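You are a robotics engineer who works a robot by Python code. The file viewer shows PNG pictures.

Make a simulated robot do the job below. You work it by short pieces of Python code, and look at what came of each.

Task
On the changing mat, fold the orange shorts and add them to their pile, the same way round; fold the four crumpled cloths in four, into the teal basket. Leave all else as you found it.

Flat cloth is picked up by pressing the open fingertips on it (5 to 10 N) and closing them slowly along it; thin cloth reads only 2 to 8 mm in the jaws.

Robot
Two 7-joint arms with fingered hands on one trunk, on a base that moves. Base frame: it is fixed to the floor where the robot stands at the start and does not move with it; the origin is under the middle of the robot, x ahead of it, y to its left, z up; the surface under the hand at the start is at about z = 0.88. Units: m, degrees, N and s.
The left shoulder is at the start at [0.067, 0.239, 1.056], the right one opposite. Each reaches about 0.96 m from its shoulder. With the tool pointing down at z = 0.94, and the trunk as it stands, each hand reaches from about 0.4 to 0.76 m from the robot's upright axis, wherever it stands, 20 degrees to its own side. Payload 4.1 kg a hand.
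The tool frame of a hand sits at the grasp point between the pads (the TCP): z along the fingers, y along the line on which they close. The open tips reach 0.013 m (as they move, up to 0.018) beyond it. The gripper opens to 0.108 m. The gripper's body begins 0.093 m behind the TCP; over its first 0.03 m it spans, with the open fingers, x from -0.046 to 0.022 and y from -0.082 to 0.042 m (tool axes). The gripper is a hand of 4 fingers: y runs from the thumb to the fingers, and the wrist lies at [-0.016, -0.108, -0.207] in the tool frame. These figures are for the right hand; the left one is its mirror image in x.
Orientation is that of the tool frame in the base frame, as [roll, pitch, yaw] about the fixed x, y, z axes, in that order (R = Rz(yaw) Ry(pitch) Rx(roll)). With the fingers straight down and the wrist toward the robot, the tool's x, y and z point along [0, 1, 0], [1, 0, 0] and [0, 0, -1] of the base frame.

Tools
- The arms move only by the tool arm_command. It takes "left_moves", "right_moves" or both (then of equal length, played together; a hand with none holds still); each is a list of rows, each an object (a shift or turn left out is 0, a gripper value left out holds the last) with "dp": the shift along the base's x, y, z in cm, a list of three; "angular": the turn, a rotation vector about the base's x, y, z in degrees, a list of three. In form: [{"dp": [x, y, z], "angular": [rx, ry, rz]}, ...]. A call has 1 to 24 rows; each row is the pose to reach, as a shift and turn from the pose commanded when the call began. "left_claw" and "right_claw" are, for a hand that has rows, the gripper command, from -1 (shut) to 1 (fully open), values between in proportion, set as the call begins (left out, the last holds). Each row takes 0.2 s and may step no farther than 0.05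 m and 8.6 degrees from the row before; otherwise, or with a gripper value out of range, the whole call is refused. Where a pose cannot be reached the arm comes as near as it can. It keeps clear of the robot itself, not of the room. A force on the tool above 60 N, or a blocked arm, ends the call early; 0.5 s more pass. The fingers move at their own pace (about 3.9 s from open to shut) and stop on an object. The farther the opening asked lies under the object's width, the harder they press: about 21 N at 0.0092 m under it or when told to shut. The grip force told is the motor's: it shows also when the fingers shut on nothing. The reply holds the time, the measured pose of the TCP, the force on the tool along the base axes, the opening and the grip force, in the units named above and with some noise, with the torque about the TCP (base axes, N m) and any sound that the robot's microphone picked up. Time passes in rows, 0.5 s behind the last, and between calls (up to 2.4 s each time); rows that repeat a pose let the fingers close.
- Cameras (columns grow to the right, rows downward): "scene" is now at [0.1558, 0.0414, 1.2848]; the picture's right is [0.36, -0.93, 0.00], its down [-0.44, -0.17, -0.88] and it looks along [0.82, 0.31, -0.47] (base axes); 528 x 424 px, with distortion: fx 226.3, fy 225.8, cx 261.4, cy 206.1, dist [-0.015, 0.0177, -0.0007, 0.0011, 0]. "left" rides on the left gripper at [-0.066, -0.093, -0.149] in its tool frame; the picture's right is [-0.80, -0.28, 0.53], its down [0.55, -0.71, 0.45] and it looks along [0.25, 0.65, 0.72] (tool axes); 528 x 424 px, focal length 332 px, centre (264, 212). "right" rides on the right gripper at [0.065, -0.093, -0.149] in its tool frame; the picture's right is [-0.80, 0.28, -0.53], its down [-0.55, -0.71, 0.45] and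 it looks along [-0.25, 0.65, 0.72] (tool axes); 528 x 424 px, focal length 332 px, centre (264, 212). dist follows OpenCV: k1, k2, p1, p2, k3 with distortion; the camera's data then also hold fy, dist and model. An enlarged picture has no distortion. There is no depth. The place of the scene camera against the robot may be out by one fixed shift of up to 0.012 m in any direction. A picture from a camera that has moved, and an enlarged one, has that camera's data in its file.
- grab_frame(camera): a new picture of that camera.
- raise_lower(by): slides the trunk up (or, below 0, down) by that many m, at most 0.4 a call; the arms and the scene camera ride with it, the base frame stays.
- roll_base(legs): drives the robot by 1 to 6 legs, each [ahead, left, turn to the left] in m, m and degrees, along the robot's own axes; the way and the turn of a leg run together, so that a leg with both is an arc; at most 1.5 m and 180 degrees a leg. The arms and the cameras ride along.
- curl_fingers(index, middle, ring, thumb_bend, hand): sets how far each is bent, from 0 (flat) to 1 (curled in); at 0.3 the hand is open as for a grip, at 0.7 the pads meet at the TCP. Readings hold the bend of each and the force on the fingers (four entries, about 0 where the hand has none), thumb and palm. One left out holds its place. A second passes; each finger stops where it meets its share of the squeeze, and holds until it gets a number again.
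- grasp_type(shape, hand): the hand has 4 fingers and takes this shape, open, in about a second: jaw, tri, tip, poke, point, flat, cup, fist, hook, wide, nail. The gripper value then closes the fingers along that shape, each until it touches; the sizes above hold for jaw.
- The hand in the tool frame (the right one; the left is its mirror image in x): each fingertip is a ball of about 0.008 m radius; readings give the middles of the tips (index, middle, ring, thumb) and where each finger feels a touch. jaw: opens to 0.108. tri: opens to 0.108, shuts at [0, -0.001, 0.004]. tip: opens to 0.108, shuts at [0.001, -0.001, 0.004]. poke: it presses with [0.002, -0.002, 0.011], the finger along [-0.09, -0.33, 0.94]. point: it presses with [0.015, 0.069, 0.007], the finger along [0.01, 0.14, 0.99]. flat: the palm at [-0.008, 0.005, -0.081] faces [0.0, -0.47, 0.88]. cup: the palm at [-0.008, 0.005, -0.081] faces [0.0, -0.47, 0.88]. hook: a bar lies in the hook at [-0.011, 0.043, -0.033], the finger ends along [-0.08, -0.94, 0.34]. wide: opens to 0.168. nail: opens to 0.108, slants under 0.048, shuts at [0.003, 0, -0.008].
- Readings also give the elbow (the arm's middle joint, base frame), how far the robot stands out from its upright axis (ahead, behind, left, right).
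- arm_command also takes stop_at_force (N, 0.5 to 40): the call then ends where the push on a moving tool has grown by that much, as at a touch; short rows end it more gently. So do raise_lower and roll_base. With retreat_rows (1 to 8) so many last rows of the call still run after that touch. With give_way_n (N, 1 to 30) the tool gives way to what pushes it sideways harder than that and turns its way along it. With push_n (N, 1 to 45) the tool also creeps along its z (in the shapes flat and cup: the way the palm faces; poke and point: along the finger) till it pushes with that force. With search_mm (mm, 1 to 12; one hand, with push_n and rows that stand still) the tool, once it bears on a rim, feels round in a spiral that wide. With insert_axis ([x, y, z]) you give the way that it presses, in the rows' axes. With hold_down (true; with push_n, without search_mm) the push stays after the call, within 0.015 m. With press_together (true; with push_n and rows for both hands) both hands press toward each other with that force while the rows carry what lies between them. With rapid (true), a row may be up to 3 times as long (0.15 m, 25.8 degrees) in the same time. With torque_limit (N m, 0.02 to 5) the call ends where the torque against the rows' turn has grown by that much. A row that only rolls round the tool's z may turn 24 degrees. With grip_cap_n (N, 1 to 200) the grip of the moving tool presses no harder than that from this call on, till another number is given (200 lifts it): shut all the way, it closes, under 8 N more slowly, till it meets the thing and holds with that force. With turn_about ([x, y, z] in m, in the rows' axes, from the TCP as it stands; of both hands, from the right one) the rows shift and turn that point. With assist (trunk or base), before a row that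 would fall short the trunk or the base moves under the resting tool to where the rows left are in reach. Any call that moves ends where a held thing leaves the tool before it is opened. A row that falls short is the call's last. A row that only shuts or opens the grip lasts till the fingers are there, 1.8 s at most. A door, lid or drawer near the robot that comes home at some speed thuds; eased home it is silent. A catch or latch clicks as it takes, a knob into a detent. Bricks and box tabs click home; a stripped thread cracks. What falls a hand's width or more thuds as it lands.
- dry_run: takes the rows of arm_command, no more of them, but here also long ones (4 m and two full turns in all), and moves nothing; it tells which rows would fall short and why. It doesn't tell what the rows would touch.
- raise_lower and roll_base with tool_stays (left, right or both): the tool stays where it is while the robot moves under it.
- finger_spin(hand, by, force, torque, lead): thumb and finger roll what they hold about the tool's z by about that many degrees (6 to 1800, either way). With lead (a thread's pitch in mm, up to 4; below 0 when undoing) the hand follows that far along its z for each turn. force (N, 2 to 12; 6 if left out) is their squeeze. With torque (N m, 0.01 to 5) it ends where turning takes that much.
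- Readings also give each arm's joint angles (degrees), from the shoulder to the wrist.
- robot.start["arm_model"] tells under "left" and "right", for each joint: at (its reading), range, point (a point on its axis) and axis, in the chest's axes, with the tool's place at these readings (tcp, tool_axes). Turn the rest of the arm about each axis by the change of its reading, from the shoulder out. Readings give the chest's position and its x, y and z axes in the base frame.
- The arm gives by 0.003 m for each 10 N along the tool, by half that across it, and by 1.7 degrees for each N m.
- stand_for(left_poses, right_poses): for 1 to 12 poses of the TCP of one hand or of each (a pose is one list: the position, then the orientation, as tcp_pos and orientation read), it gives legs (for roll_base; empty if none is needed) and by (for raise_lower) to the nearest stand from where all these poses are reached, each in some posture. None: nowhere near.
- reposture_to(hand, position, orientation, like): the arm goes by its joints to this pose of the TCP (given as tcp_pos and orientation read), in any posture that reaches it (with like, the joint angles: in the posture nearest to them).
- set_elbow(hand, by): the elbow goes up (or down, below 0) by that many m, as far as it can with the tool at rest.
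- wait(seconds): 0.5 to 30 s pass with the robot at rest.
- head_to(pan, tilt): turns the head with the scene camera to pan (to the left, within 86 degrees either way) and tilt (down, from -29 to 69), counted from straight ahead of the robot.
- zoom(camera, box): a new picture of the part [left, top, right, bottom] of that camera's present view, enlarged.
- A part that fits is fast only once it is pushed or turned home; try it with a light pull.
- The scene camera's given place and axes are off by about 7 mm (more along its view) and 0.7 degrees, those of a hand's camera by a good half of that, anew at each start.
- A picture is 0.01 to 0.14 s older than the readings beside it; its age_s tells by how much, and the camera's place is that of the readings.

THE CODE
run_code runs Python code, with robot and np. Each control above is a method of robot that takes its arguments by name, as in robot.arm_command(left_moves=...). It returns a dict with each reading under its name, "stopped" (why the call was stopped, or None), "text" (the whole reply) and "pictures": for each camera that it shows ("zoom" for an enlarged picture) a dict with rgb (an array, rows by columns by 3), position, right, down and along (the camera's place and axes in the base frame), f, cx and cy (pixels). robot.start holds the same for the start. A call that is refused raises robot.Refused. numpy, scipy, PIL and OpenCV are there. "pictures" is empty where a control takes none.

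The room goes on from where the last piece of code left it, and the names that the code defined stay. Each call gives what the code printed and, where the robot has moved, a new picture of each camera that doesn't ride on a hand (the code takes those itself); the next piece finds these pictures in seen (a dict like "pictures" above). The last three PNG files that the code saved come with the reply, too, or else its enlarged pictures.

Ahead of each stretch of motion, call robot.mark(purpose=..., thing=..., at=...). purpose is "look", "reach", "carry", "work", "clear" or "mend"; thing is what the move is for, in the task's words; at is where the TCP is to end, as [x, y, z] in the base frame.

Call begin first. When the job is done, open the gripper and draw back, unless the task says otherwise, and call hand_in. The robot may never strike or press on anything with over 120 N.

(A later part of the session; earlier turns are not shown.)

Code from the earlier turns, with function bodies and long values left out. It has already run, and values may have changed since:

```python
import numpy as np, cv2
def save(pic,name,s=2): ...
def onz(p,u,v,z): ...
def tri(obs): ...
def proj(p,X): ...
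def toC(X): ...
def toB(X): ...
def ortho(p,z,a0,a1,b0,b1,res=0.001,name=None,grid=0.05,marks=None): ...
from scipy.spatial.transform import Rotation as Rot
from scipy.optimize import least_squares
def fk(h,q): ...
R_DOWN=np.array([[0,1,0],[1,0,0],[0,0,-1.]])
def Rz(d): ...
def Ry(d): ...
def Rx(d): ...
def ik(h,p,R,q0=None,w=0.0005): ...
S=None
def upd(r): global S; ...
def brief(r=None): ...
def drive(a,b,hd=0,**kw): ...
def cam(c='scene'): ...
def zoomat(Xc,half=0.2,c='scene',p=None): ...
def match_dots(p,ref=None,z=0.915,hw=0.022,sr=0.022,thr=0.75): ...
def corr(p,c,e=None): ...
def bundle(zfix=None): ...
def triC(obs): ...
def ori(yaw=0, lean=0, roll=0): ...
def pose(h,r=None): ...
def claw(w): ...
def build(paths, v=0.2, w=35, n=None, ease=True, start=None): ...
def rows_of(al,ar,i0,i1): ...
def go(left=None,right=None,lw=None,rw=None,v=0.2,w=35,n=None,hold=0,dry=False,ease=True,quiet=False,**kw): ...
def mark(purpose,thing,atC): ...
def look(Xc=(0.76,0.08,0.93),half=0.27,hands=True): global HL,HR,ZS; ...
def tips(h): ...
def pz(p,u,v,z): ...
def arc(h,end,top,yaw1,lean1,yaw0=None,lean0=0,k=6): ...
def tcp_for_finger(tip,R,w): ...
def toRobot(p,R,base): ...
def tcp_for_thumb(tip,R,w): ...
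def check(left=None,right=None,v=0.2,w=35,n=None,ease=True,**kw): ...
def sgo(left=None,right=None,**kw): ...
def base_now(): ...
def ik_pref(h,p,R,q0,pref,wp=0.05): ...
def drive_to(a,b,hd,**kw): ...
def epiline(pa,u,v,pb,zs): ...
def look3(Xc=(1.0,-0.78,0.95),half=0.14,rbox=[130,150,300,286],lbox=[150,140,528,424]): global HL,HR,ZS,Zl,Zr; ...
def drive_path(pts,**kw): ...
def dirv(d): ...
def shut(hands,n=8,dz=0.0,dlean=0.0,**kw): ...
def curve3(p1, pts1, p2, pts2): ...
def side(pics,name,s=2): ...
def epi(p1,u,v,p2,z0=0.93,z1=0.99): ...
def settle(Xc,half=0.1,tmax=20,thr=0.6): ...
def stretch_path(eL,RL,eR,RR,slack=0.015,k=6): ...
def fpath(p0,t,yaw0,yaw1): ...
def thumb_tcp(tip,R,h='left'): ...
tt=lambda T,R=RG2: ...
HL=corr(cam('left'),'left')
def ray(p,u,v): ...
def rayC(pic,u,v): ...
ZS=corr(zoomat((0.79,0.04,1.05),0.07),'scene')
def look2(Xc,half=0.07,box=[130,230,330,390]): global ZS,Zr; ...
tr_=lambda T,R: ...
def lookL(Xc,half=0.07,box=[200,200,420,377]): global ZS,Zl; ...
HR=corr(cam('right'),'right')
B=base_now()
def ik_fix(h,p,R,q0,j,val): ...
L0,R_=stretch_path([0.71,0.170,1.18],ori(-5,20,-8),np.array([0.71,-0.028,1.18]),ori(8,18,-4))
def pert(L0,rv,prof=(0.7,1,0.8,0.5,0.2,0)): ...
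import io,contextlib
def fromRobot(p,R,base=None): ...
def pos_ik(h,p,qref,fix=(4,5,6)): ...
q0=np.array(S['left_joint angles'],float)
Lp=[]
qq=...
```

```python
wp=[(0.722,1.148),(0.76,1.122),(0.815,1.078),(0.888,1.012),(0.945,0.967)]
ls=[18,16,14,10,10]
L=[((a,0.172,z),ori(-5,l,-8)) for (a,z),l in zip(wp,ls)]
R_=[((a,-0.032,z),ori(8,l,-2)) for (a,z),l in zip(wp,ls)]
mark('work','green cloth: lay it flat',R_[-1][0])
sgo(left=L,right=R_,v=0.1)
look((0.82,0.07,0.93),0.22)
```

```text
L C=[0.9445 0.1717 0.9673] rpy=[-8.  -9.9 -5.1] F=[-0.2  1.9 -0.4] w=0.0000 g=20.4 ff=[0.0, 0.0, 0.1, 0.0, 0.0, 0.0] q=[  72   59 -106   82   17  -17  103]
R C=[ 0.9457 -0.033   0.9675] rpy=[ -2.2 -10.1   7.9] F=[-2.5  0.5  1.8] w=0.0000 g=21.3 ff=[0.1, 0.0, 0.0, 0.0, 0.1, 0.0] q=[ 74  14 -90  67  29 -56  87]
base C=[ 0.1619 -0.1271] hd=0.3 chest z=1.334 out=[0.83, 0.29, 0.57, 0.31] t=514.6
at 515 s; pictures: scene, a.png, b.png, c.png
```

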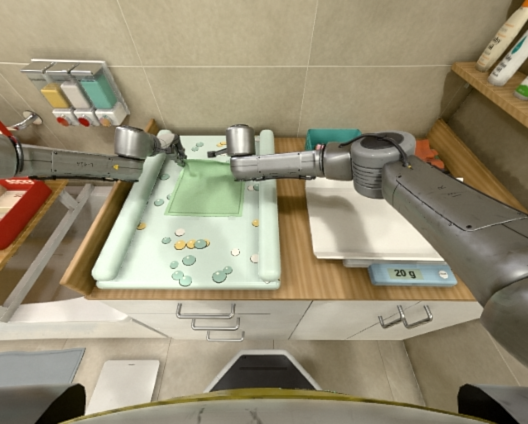

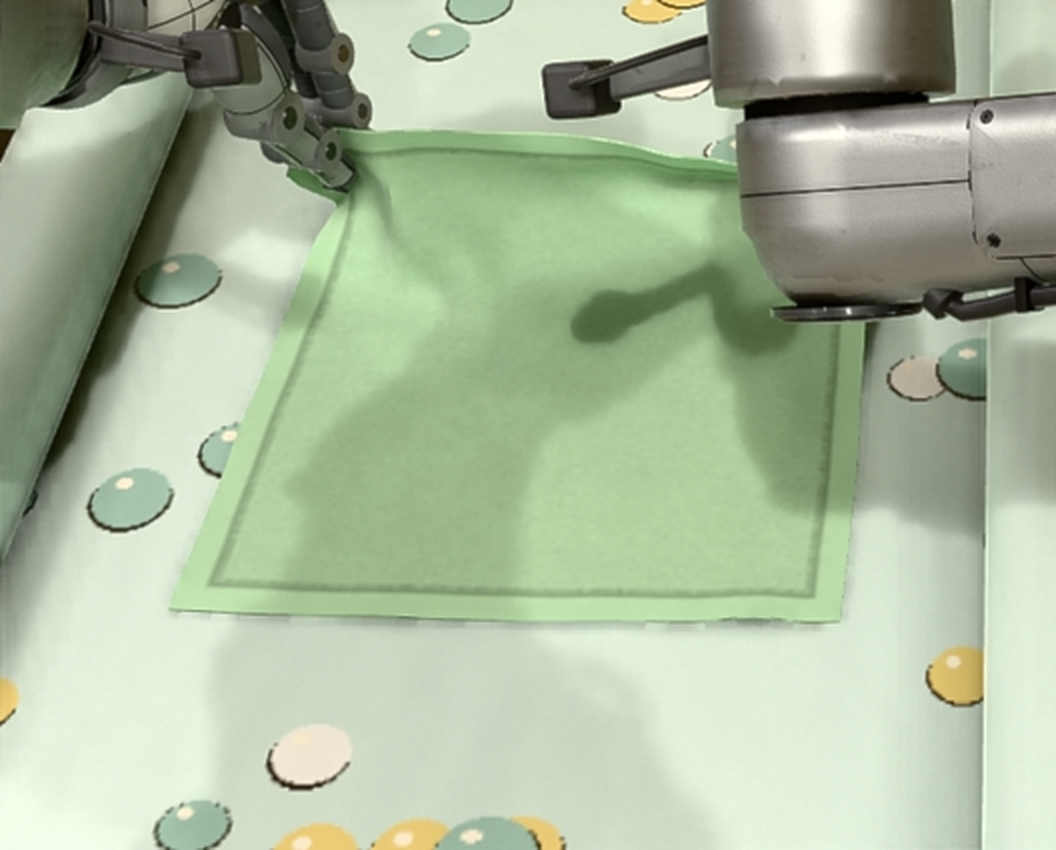

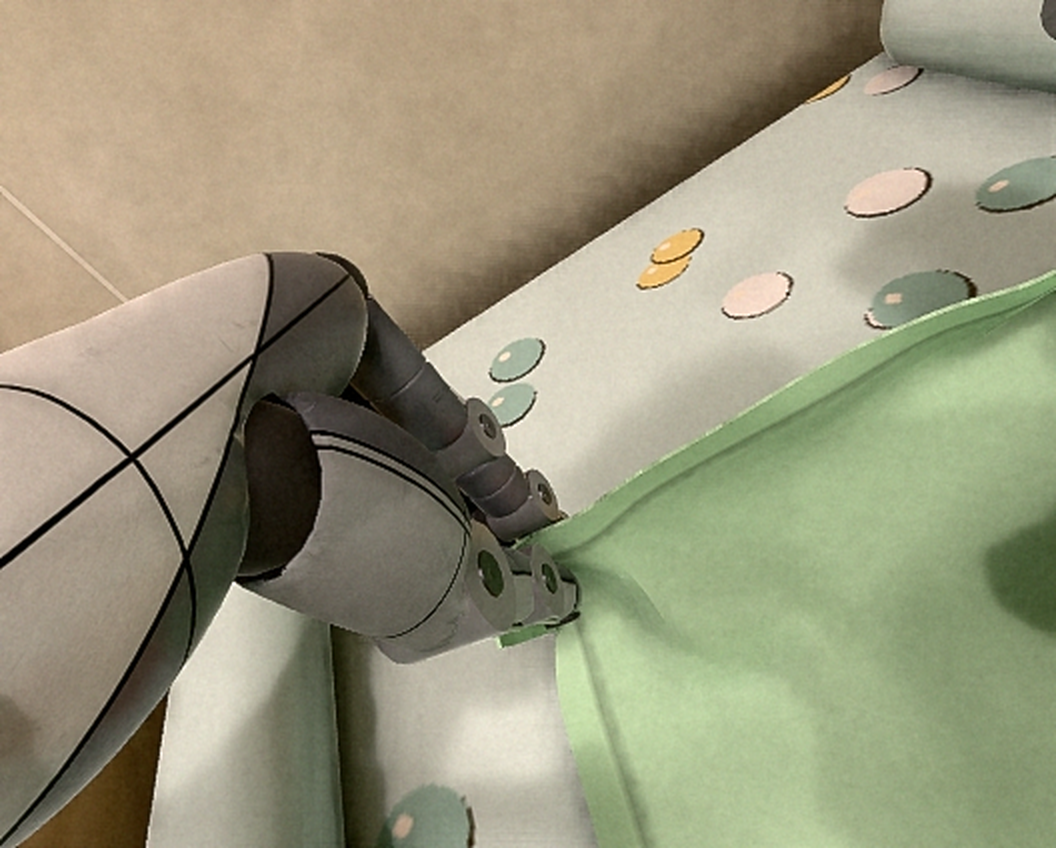

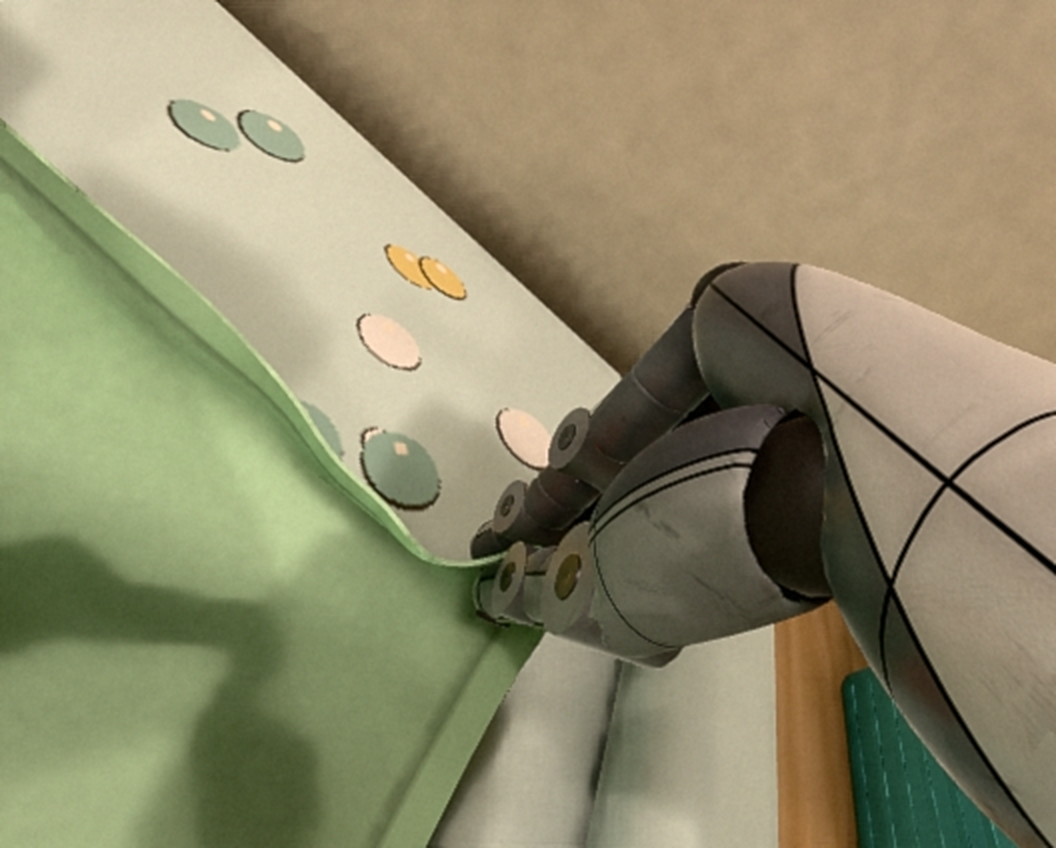

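```python
cl=pz(ZS,170,609,0.919);cr=pz(ZS,839,622,0.919);print(cl,cr,np.linalg.norm(cl-cr))
print(pz(ZS,290,310,0.919),pz(ZS,864,330,0.919))
e=(cr-cl)/np.linalg.norm(cr-cl);m=np.array([-e[1],e[0],0]);mid=(cl+cr)/2
tl=mid-e*0.103+m*0.022;tr=mid+e*0.103+m*0.023;tl[2]=tr[2]=0.939
print(tl,tr,m)
pl=pose('left')[0];pr=pose('right')[0]
prof=[(0.2,0.973,12),(0.5,0.975,17),(0.8,0.969,23),(1.0,0.939,28)]
L=[(np.r_[(pl+(tl-pl)*s)[:2],z],ori(-5,le,-8+3*s)) for s,z,le in prof]
R_=[(np.r_[(pr+(tr-pr)*s)[:2],z],ori(8-3*s,le,-2+2*s)) for s,z,le in prof]
mark('work','green cloth: first fold',tl)
sgo(left=L,right=R_,v=0.09)
look((0.80,0.07,0.93),0.2)
```

```text
[0.733  0.2028 0.919 ] [ 0.728  -0.0531  0.919 ] 0.2559206963605908
[0.8925 0.1942 0.919 ] [ 0.8815 -0.0549  0.919 ]
[0.7545 0.1774 0.939 ] [ 0.7515 -0.0286  0.939 ] [ 0.9998 -0.0195  0.    ]
L C=[0.7557 0.1784 0.9389] rpy=[ -5.  -27.8  -5.2] F=[-0.1  0.3 -0.2] w=0.0000 g=20.7 ff=[0.0, 0.0, 0.0, 0.0, 0.1, 0.0] q=[ 36  73 -84 109 -39 -42 126]
R C=[ 0.7505 -0.0283  0.9388] rpy=[  0.2 -27.8   5.1] F=[-2.6  0.4  0.5] w=0.0000 g=21.1 ff=[0.0, 0.0, 0.0, 0.0, 0.1, 0.0] q=[  61   18 -100  100   -8  -89  113]
base C=[ 0.1619 -0.1271] hd=0.3 chest z=1.335 out=[0.63, 0.29, 0.66, 0.33] t=518.8
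at 520 s; pictures: scene, a.png, b.png, c.png
```

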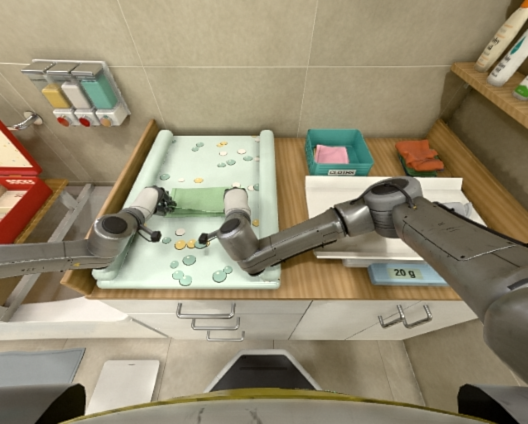

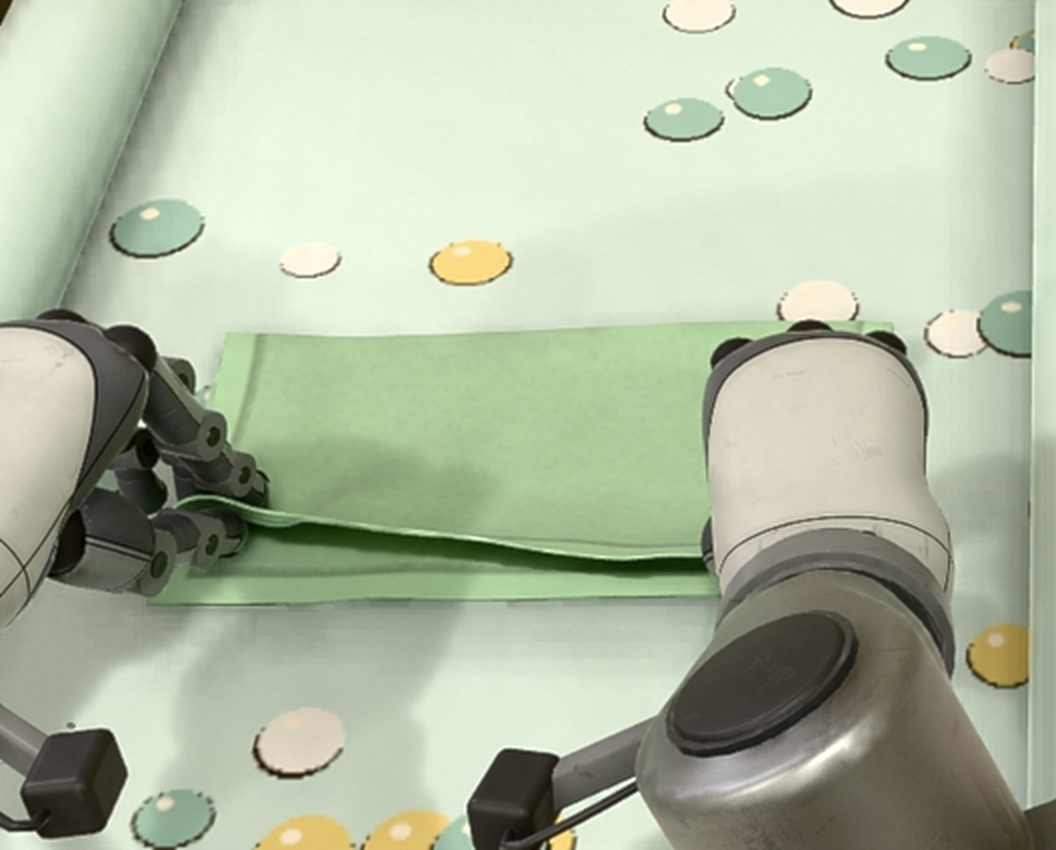

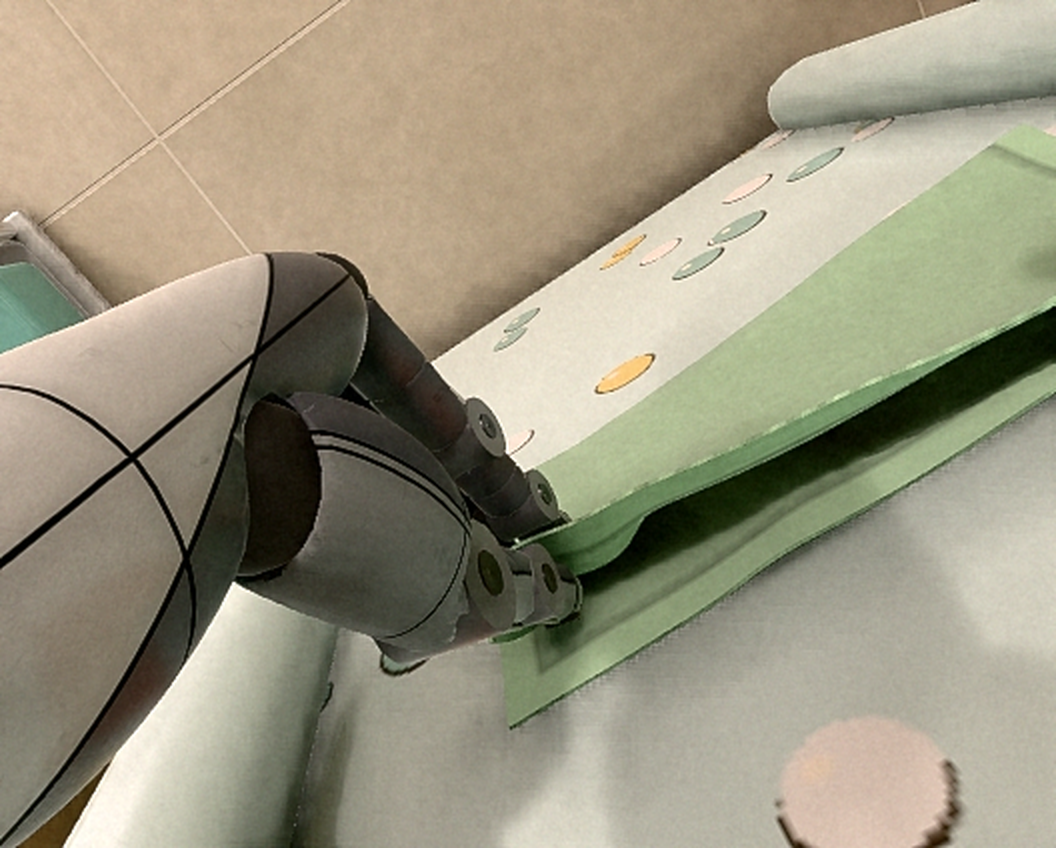

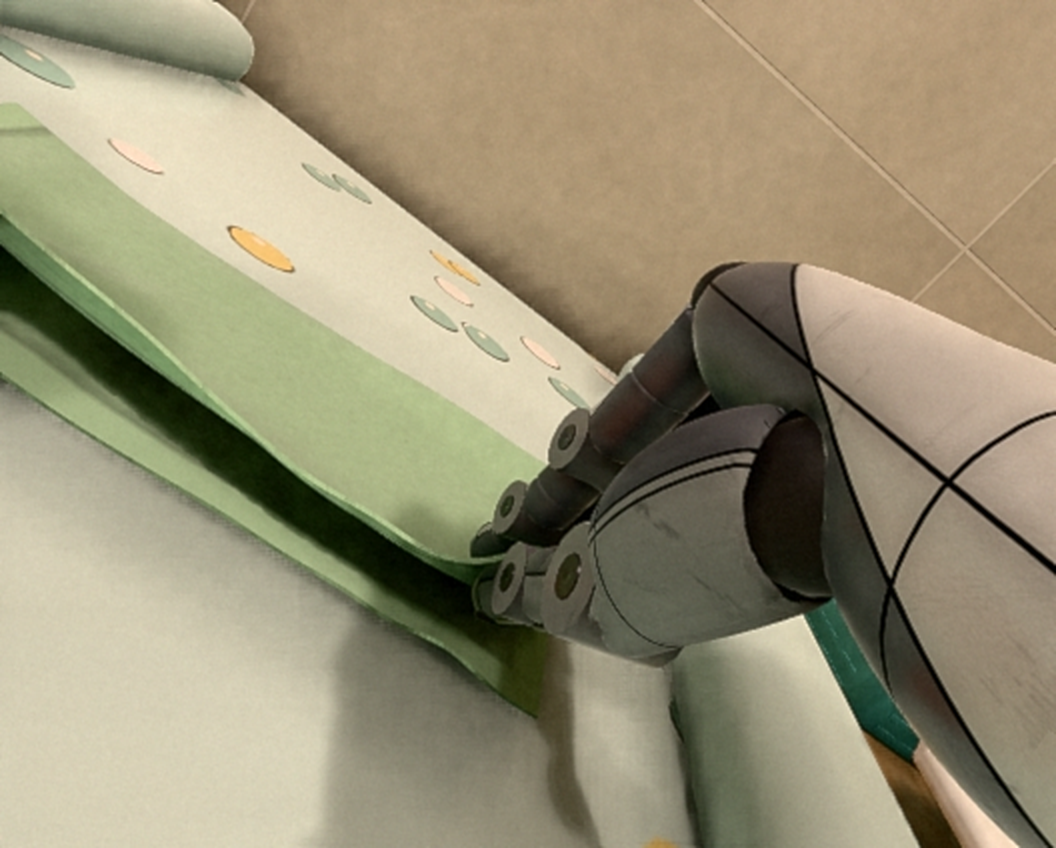

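```python
print(pz(ZS,148,604,0.919),pz(HL,510,728,0.919),pz(HR,538,717,0.919))
pl,Rl=pose('left');pr,Rr=pose('right')
go(left=[(pl+[-0.012,0,0],Rl)],right=[(pr+[0.0,0.001,0],Rr)],n=3,quiet=True)
pl,Rl=pose('left');pr,Rr=pose('right')
mark('clear','green cloth',pr+[-0.04,0,0.03])
d1=np.array([-0.006,0,0.001]);d2=np.array([-0.016,0,0.004]);d3=np.array([-0.036,0,0.02])
go(left=[(pl+d1,Rl),(pl+d2,Rl),(pl+d3,Rl)],right=[(pr+d1,Rr),(pr+d2,Rr),(pr+d3,Rr)],lw=0.025,rw=0.025,n=9)
look((0.78,0.07,0.93),0.2)
```

```text
[0.7238 0.2005 0.919 ] [0.7241 0.2023 0.919 ] [ 0.7278 -0.0519  0.919 ]
L C=[0.7077 0.1782 0.9595] rpy=[ -5.  -27.8  -5.2] F=[-1.   1.   0.9] w=0.0244 g=0.1 ff=[0.0, 0.0, 0.0, 0.0, 0.0, 0.0] q=[ 34  78 -84 119 -40 -46 125]
R C=[ 0.7146 -0.0276  0.9592] rpy=[  0.2 -27.9   5. ] F=[-2.5  1.9  1.5] w=0.0259 g=0.1 ff=[0.1, 0.0, 0.1, 0.0, 0.1, 0.1] q=[  60   17 -100  106   -9  -96  112]
base C=[ 0.1619 -0.1271] hd=0.3 chest z=1.334 out=[0.6, 0.29, 0.67, 0.33] t=526.0
at 526 s; pictures: scene, a.png, b.png, c.png
```

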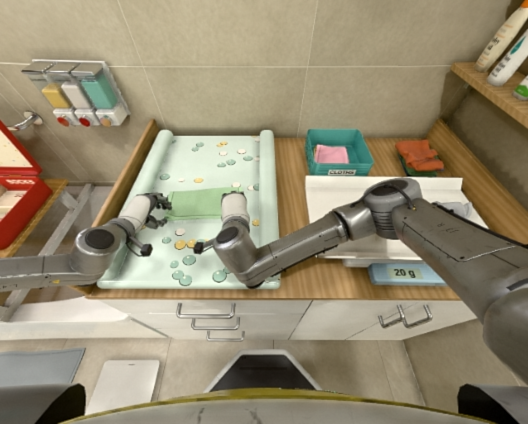

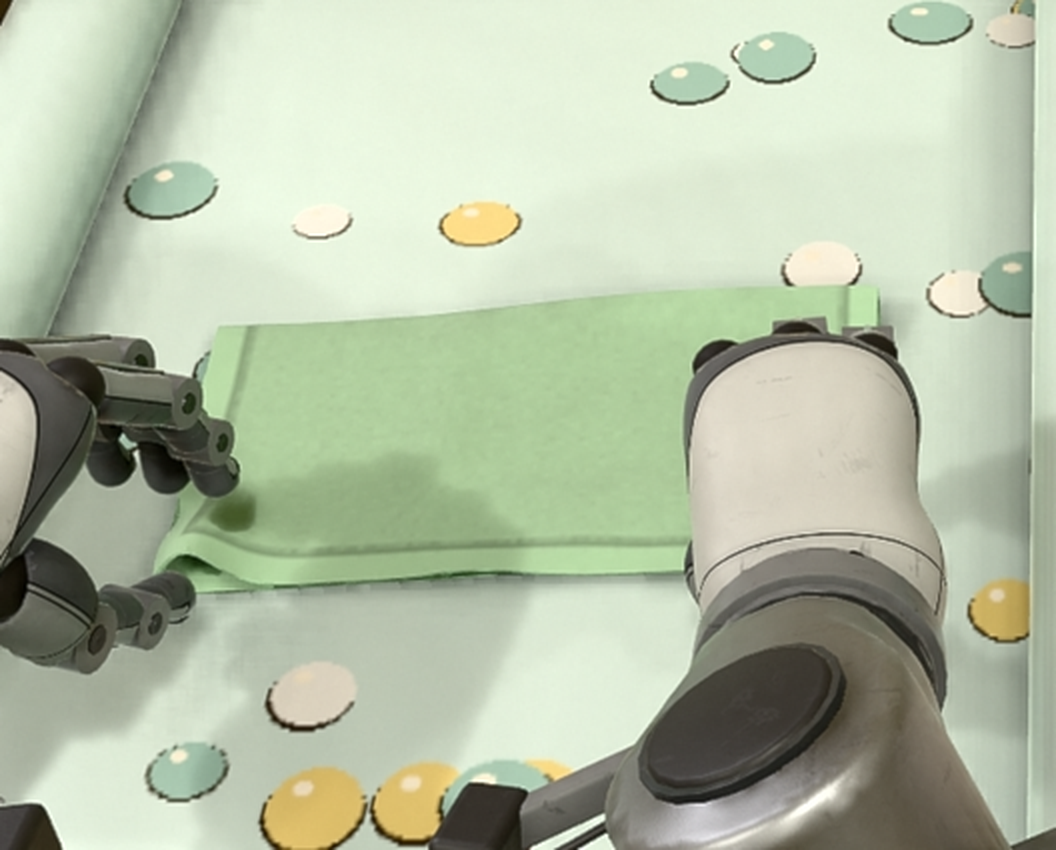

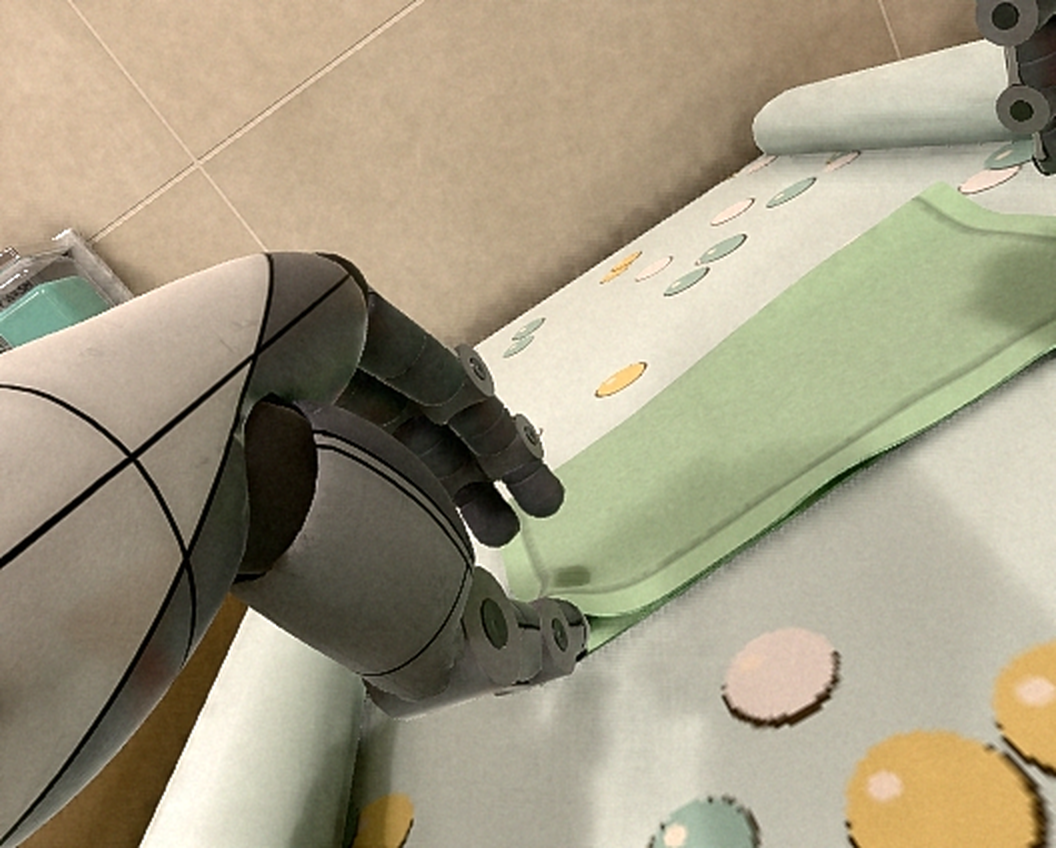

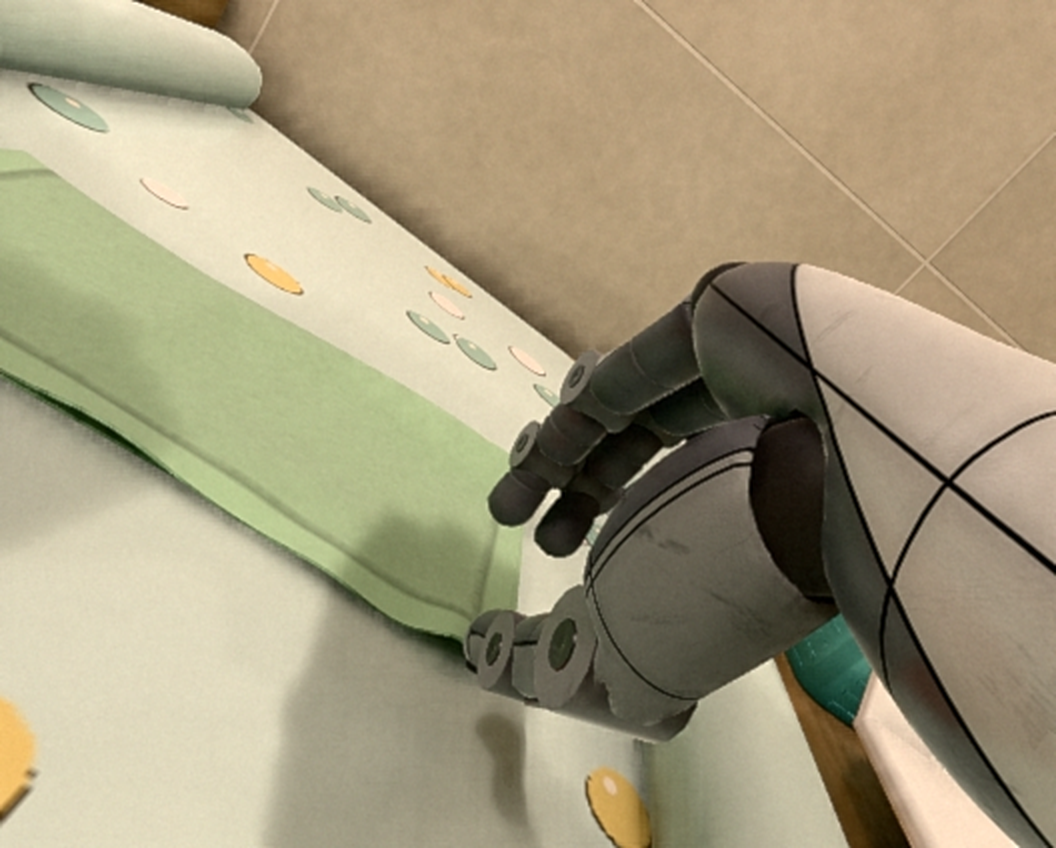

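```python
for uv in [(219,326),(877,288),(200,592),(680,574),(160,560)]: print(pz(ZS,*uv,0.921).round(4))
cen=np.array([0.779,0.078,0.955])
mark('reach','green cloth: second fold',cen)
L=[(np.array([0.695,0.19,0.99]),ori(-6,24,-7)),(np.array([0.71,0.225,1.03]),ori(-10,18,-14)),(np.array([0.725,0.245,1.05]),ori(-12,13,-20)),(np.array([0.735,0.255,1.06]),ori(-12,10,-25))]
R_=[(np.array([0.702,-0.026,0.985]),ori(10,24,0)),(np.array([0.732,0.008,0.995]),ori(40,14,0)),(np.array([0.767,0.058,0.98]),ori(76,5,0)),(cen,ori(93,0.8,0))]
sgo(left=L,right=R_,rw=0.065,v=0.15,w=38)
look((0.78,0.07,0.93),0.2)
ortho(ZS,0.921,0.62,1.02,-0.13,0.27,0.0005,'c.png');
```

```text
[0.8335 0.2077 0.921 ]
[ 0.8547 -0.0465  0.921 ]
[0.7087 0.1825 0.921 ]
[0.7171 0.0151 0.921 ]
[0.7223 0.2003 0.921 ]
L C=[0.7347 0.2544 1.06  ] rpy=[-25.2 -10.1 -11.7] F=[-0.9  1.3 -0.3] w=0.0244 g=0.0 ff=[0.1, 0.1, 0.0, 0.0, 0.0, 0.1] q=[ 33  92 -64 103 -29  14 138]
R C=[0.7799 0.0783 0.9545] rpy=[ 0.  -0.8 93.1] F=[-1.1 -0.9  1.7] w=0.0649 g=0.0 ff=[0.0, 0.0, 0.0, 0.0, 0.0, 0.1] q=[ 102    3 -142   65   42   27   68]
base C=[ 0.1619 -0.1272] hd=0.3 chest z=1.335 out=[0.69, 0.29, 0.69, 0.32] t=529.4
at 529 s; pictures: scene, a.png, b.png, c.png
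```

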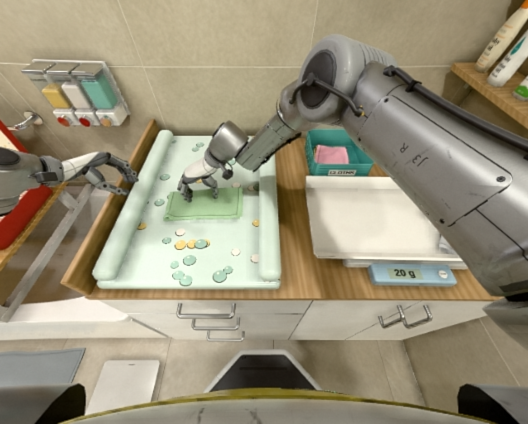

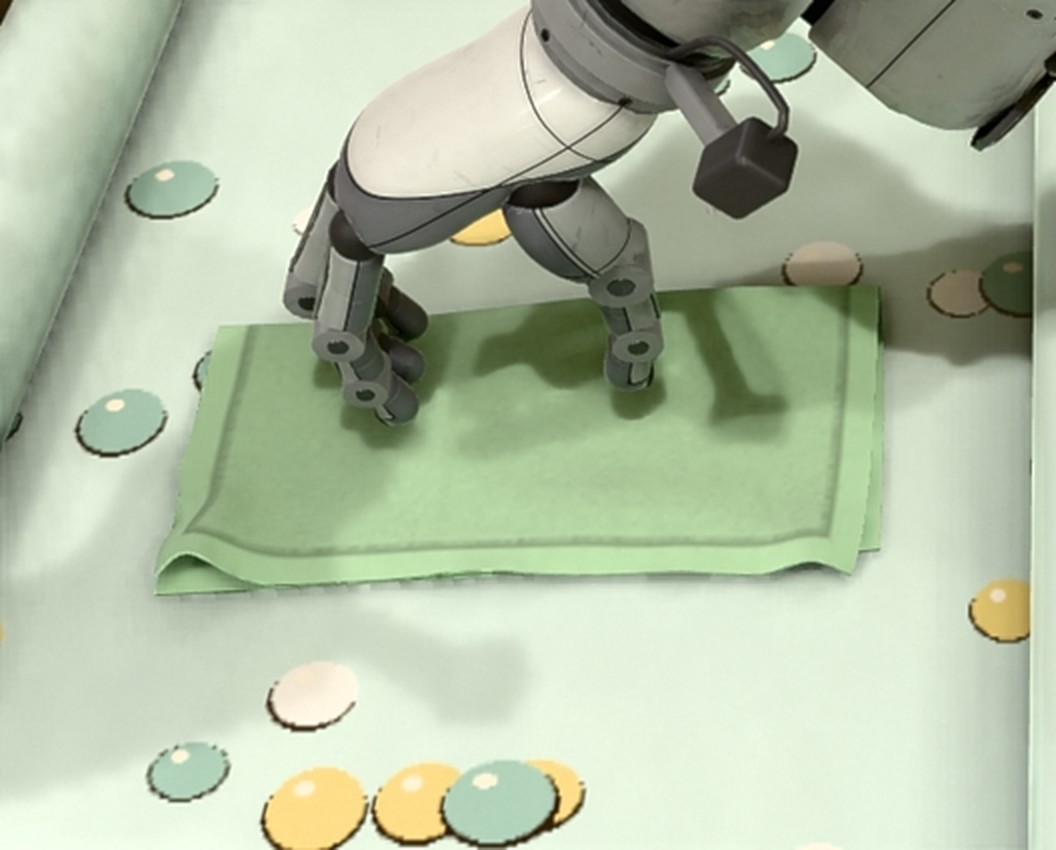

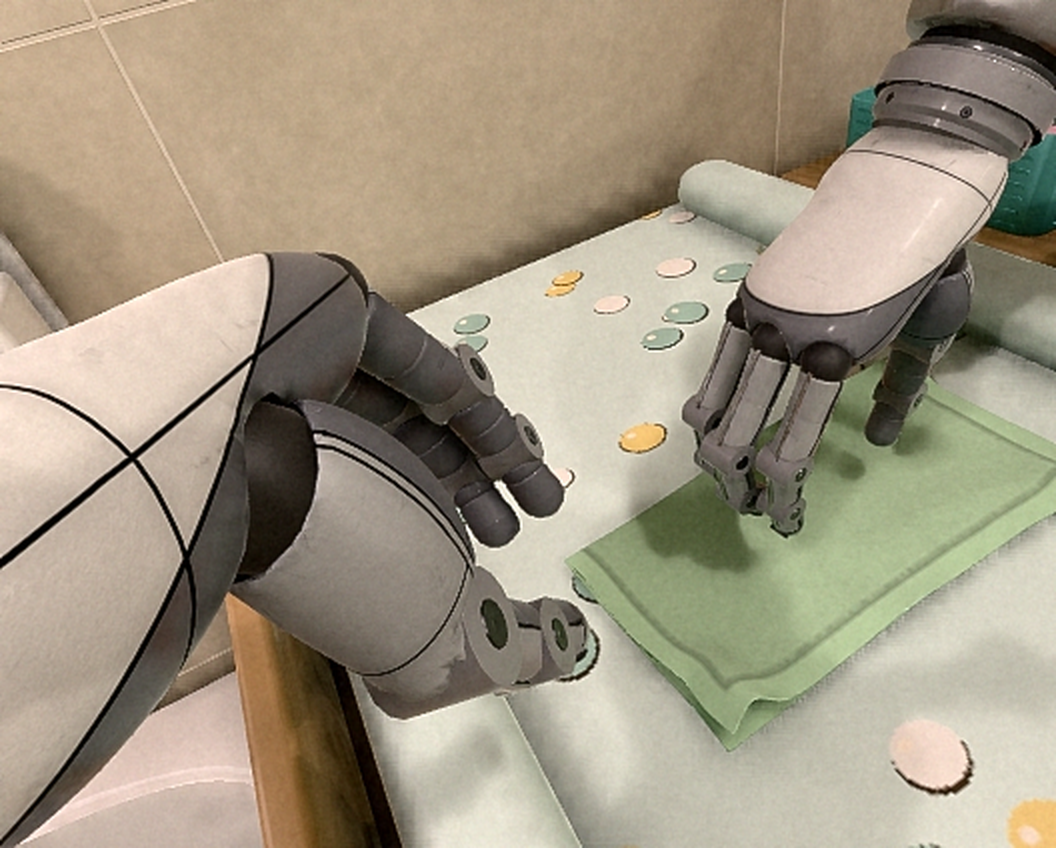

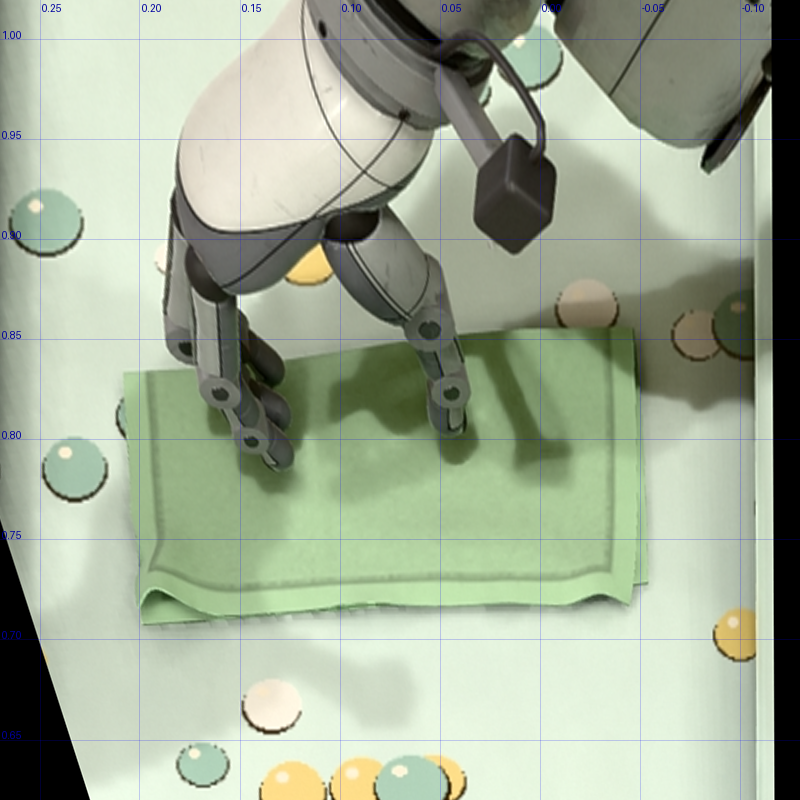

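```python
mark('work','green cloth: second fold',(0.775,0.0795,0.926))
go(right=[(np.array([0.775,0.0795,0.9254]),ori(93,0.8,0))],n=7,hold=2)
if 4<S['right_ft_force'][2]<15:
    shut(['right'],13,dlean=1.2)
look((0.78,0.07,0.93),0.2)
```

```text
L C=[0.7346 0.2545 1.0597] rpy=[-25.2 -10.1 -11.7] F=[-1.1  2.2 -0.1] w=0.0244 g=0.0 ff=[0.0, 0.0, 0.0, 0.1, 0.0, 0.0] q=[ 33  92 -64 103 -29  14 138]
R C=[0.775  0.08   0.9286] rpy=[-0.1 -0.6 93. ] F=[-1.4 -0.4  9.5] w=0.0651 g=0.1 ff=[0.0, 0.0, 0.0, 0.0, 0.1, 0.0] q=[  95    4 -136   60   26   26   77]
base C=[ 0.1619 -0.1271] hd=0.3 chest z=1.335 out=[0.68, 0.29, 0.69, 0.31] t=531.4
L C=[0.7345 0.2546 1.06  ] rpy=[-25.2 -10.2 -11.8] F=[-1.6  2.  -0.3] w=0.0244 g=0.0 ff=[0.0, 0.1, 0.0, 0.1, 0.0, 0.0] q=[ 34  92 -64 103 -29  14 138]
R C=[0.775  0.0801 0.9294] rpy=[-0.3 -1.7 92.8] F=[-2.3 -1.3 10.3] w=0.0000 g=21.1 ff=[0.0, 0.0, 0.1, 0.0, 0.1, 0.0] q=[  92    6 -130   58   14   26   84]
base C=[ 0.1619 -0.1271] hd=0.3 chest z=1.335 out=[0.68, 0.29, 0.68, 0.31] t=537.5
at 538 s; pictures: scene, a.png, b.png, c.png
```

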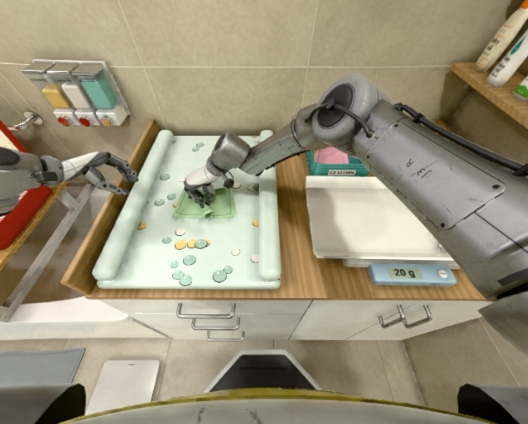

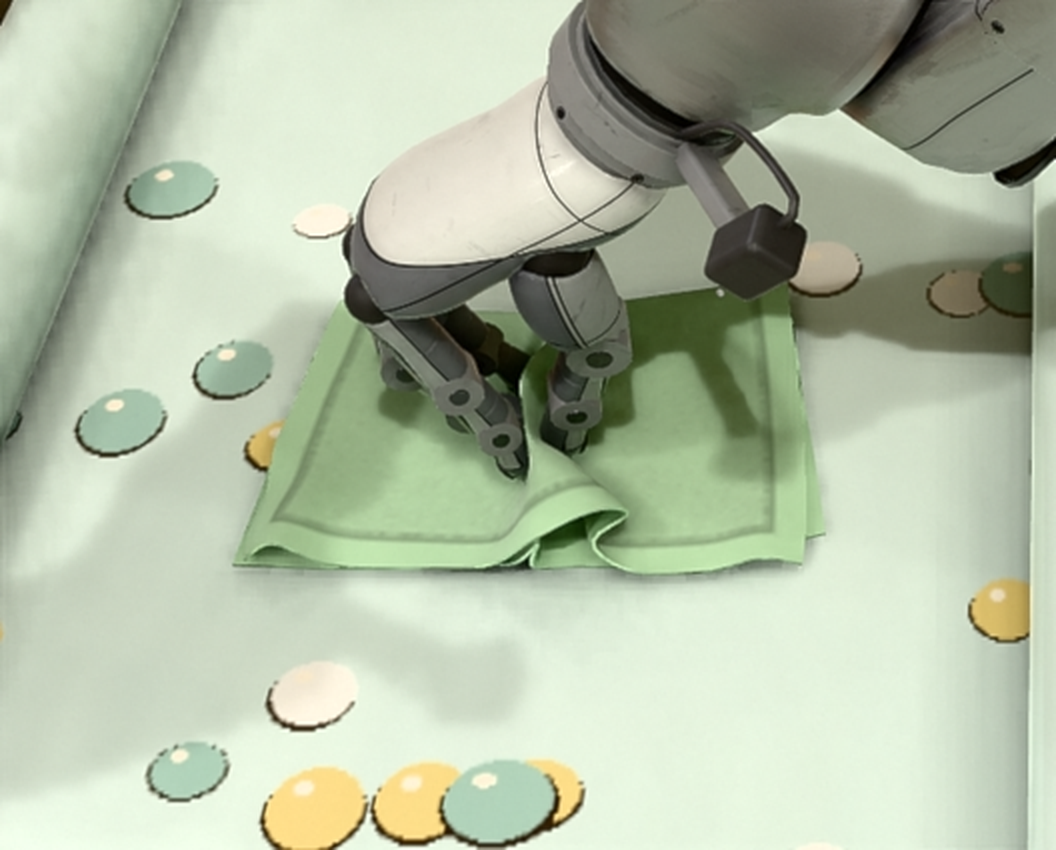

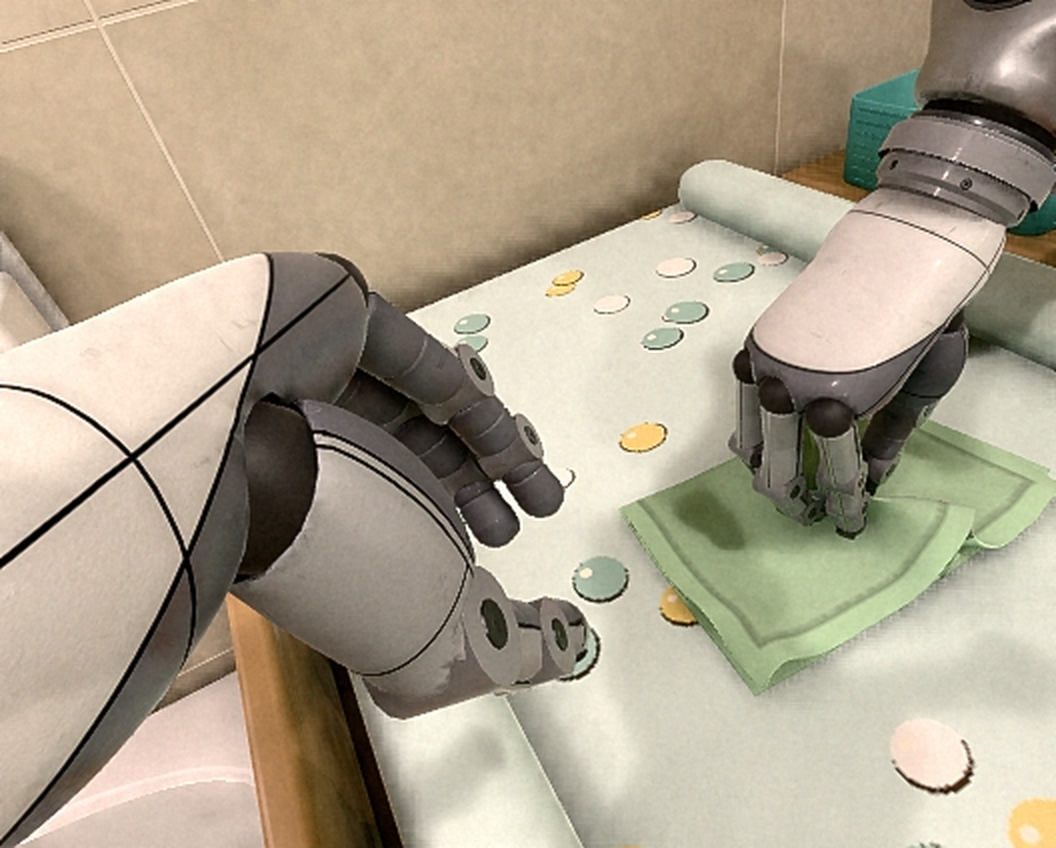

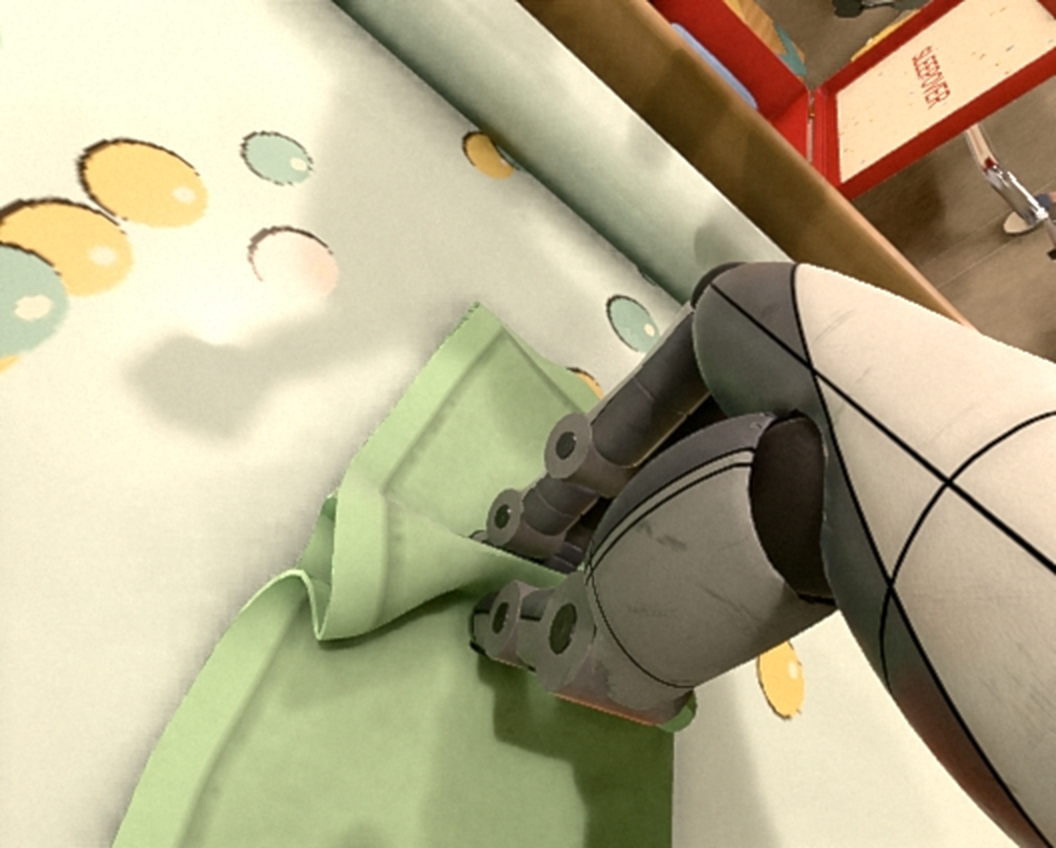

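```python
mark('work','green cloth: second fold',(0.776,0.08,1.045))
go(right=[(np.array([0.776,0.08,1.048]),ori(93,1.5,0))],v=0.09)
look((0.78,0.07,0.99),0.16)
```

```text
L C=[0.735  0.2548 1.0596] rpy=[-25.2 -10.1 -11.7] F=[-1.1  1.9 -0.2] w=0.0244 g=0.0 ff=[0.1, 0.0, 0.0, 0.0, 0.0, 0.1] q=[ 33  92 -64 103 -29  14 138]
R C=[0.7758 0.0801 1.0439] rpy=[ 0.3 -1.8 92.8] F=[-1.  -0.5  0.7] w=0.0000 g=21.3 ff=[0.0, 0.0, 0.1, 0.0, 0.1, 0.1] q=[ 105   12 -129   68   14   28   90]
base C=[ 0.1619 -0.1271] hd=0.3 chest z=1.335 out=[0.69, 0.29, 0.69, 0.31] t=539.7
at 541 s; pictures: scene, a.png, b.png, c.png
```

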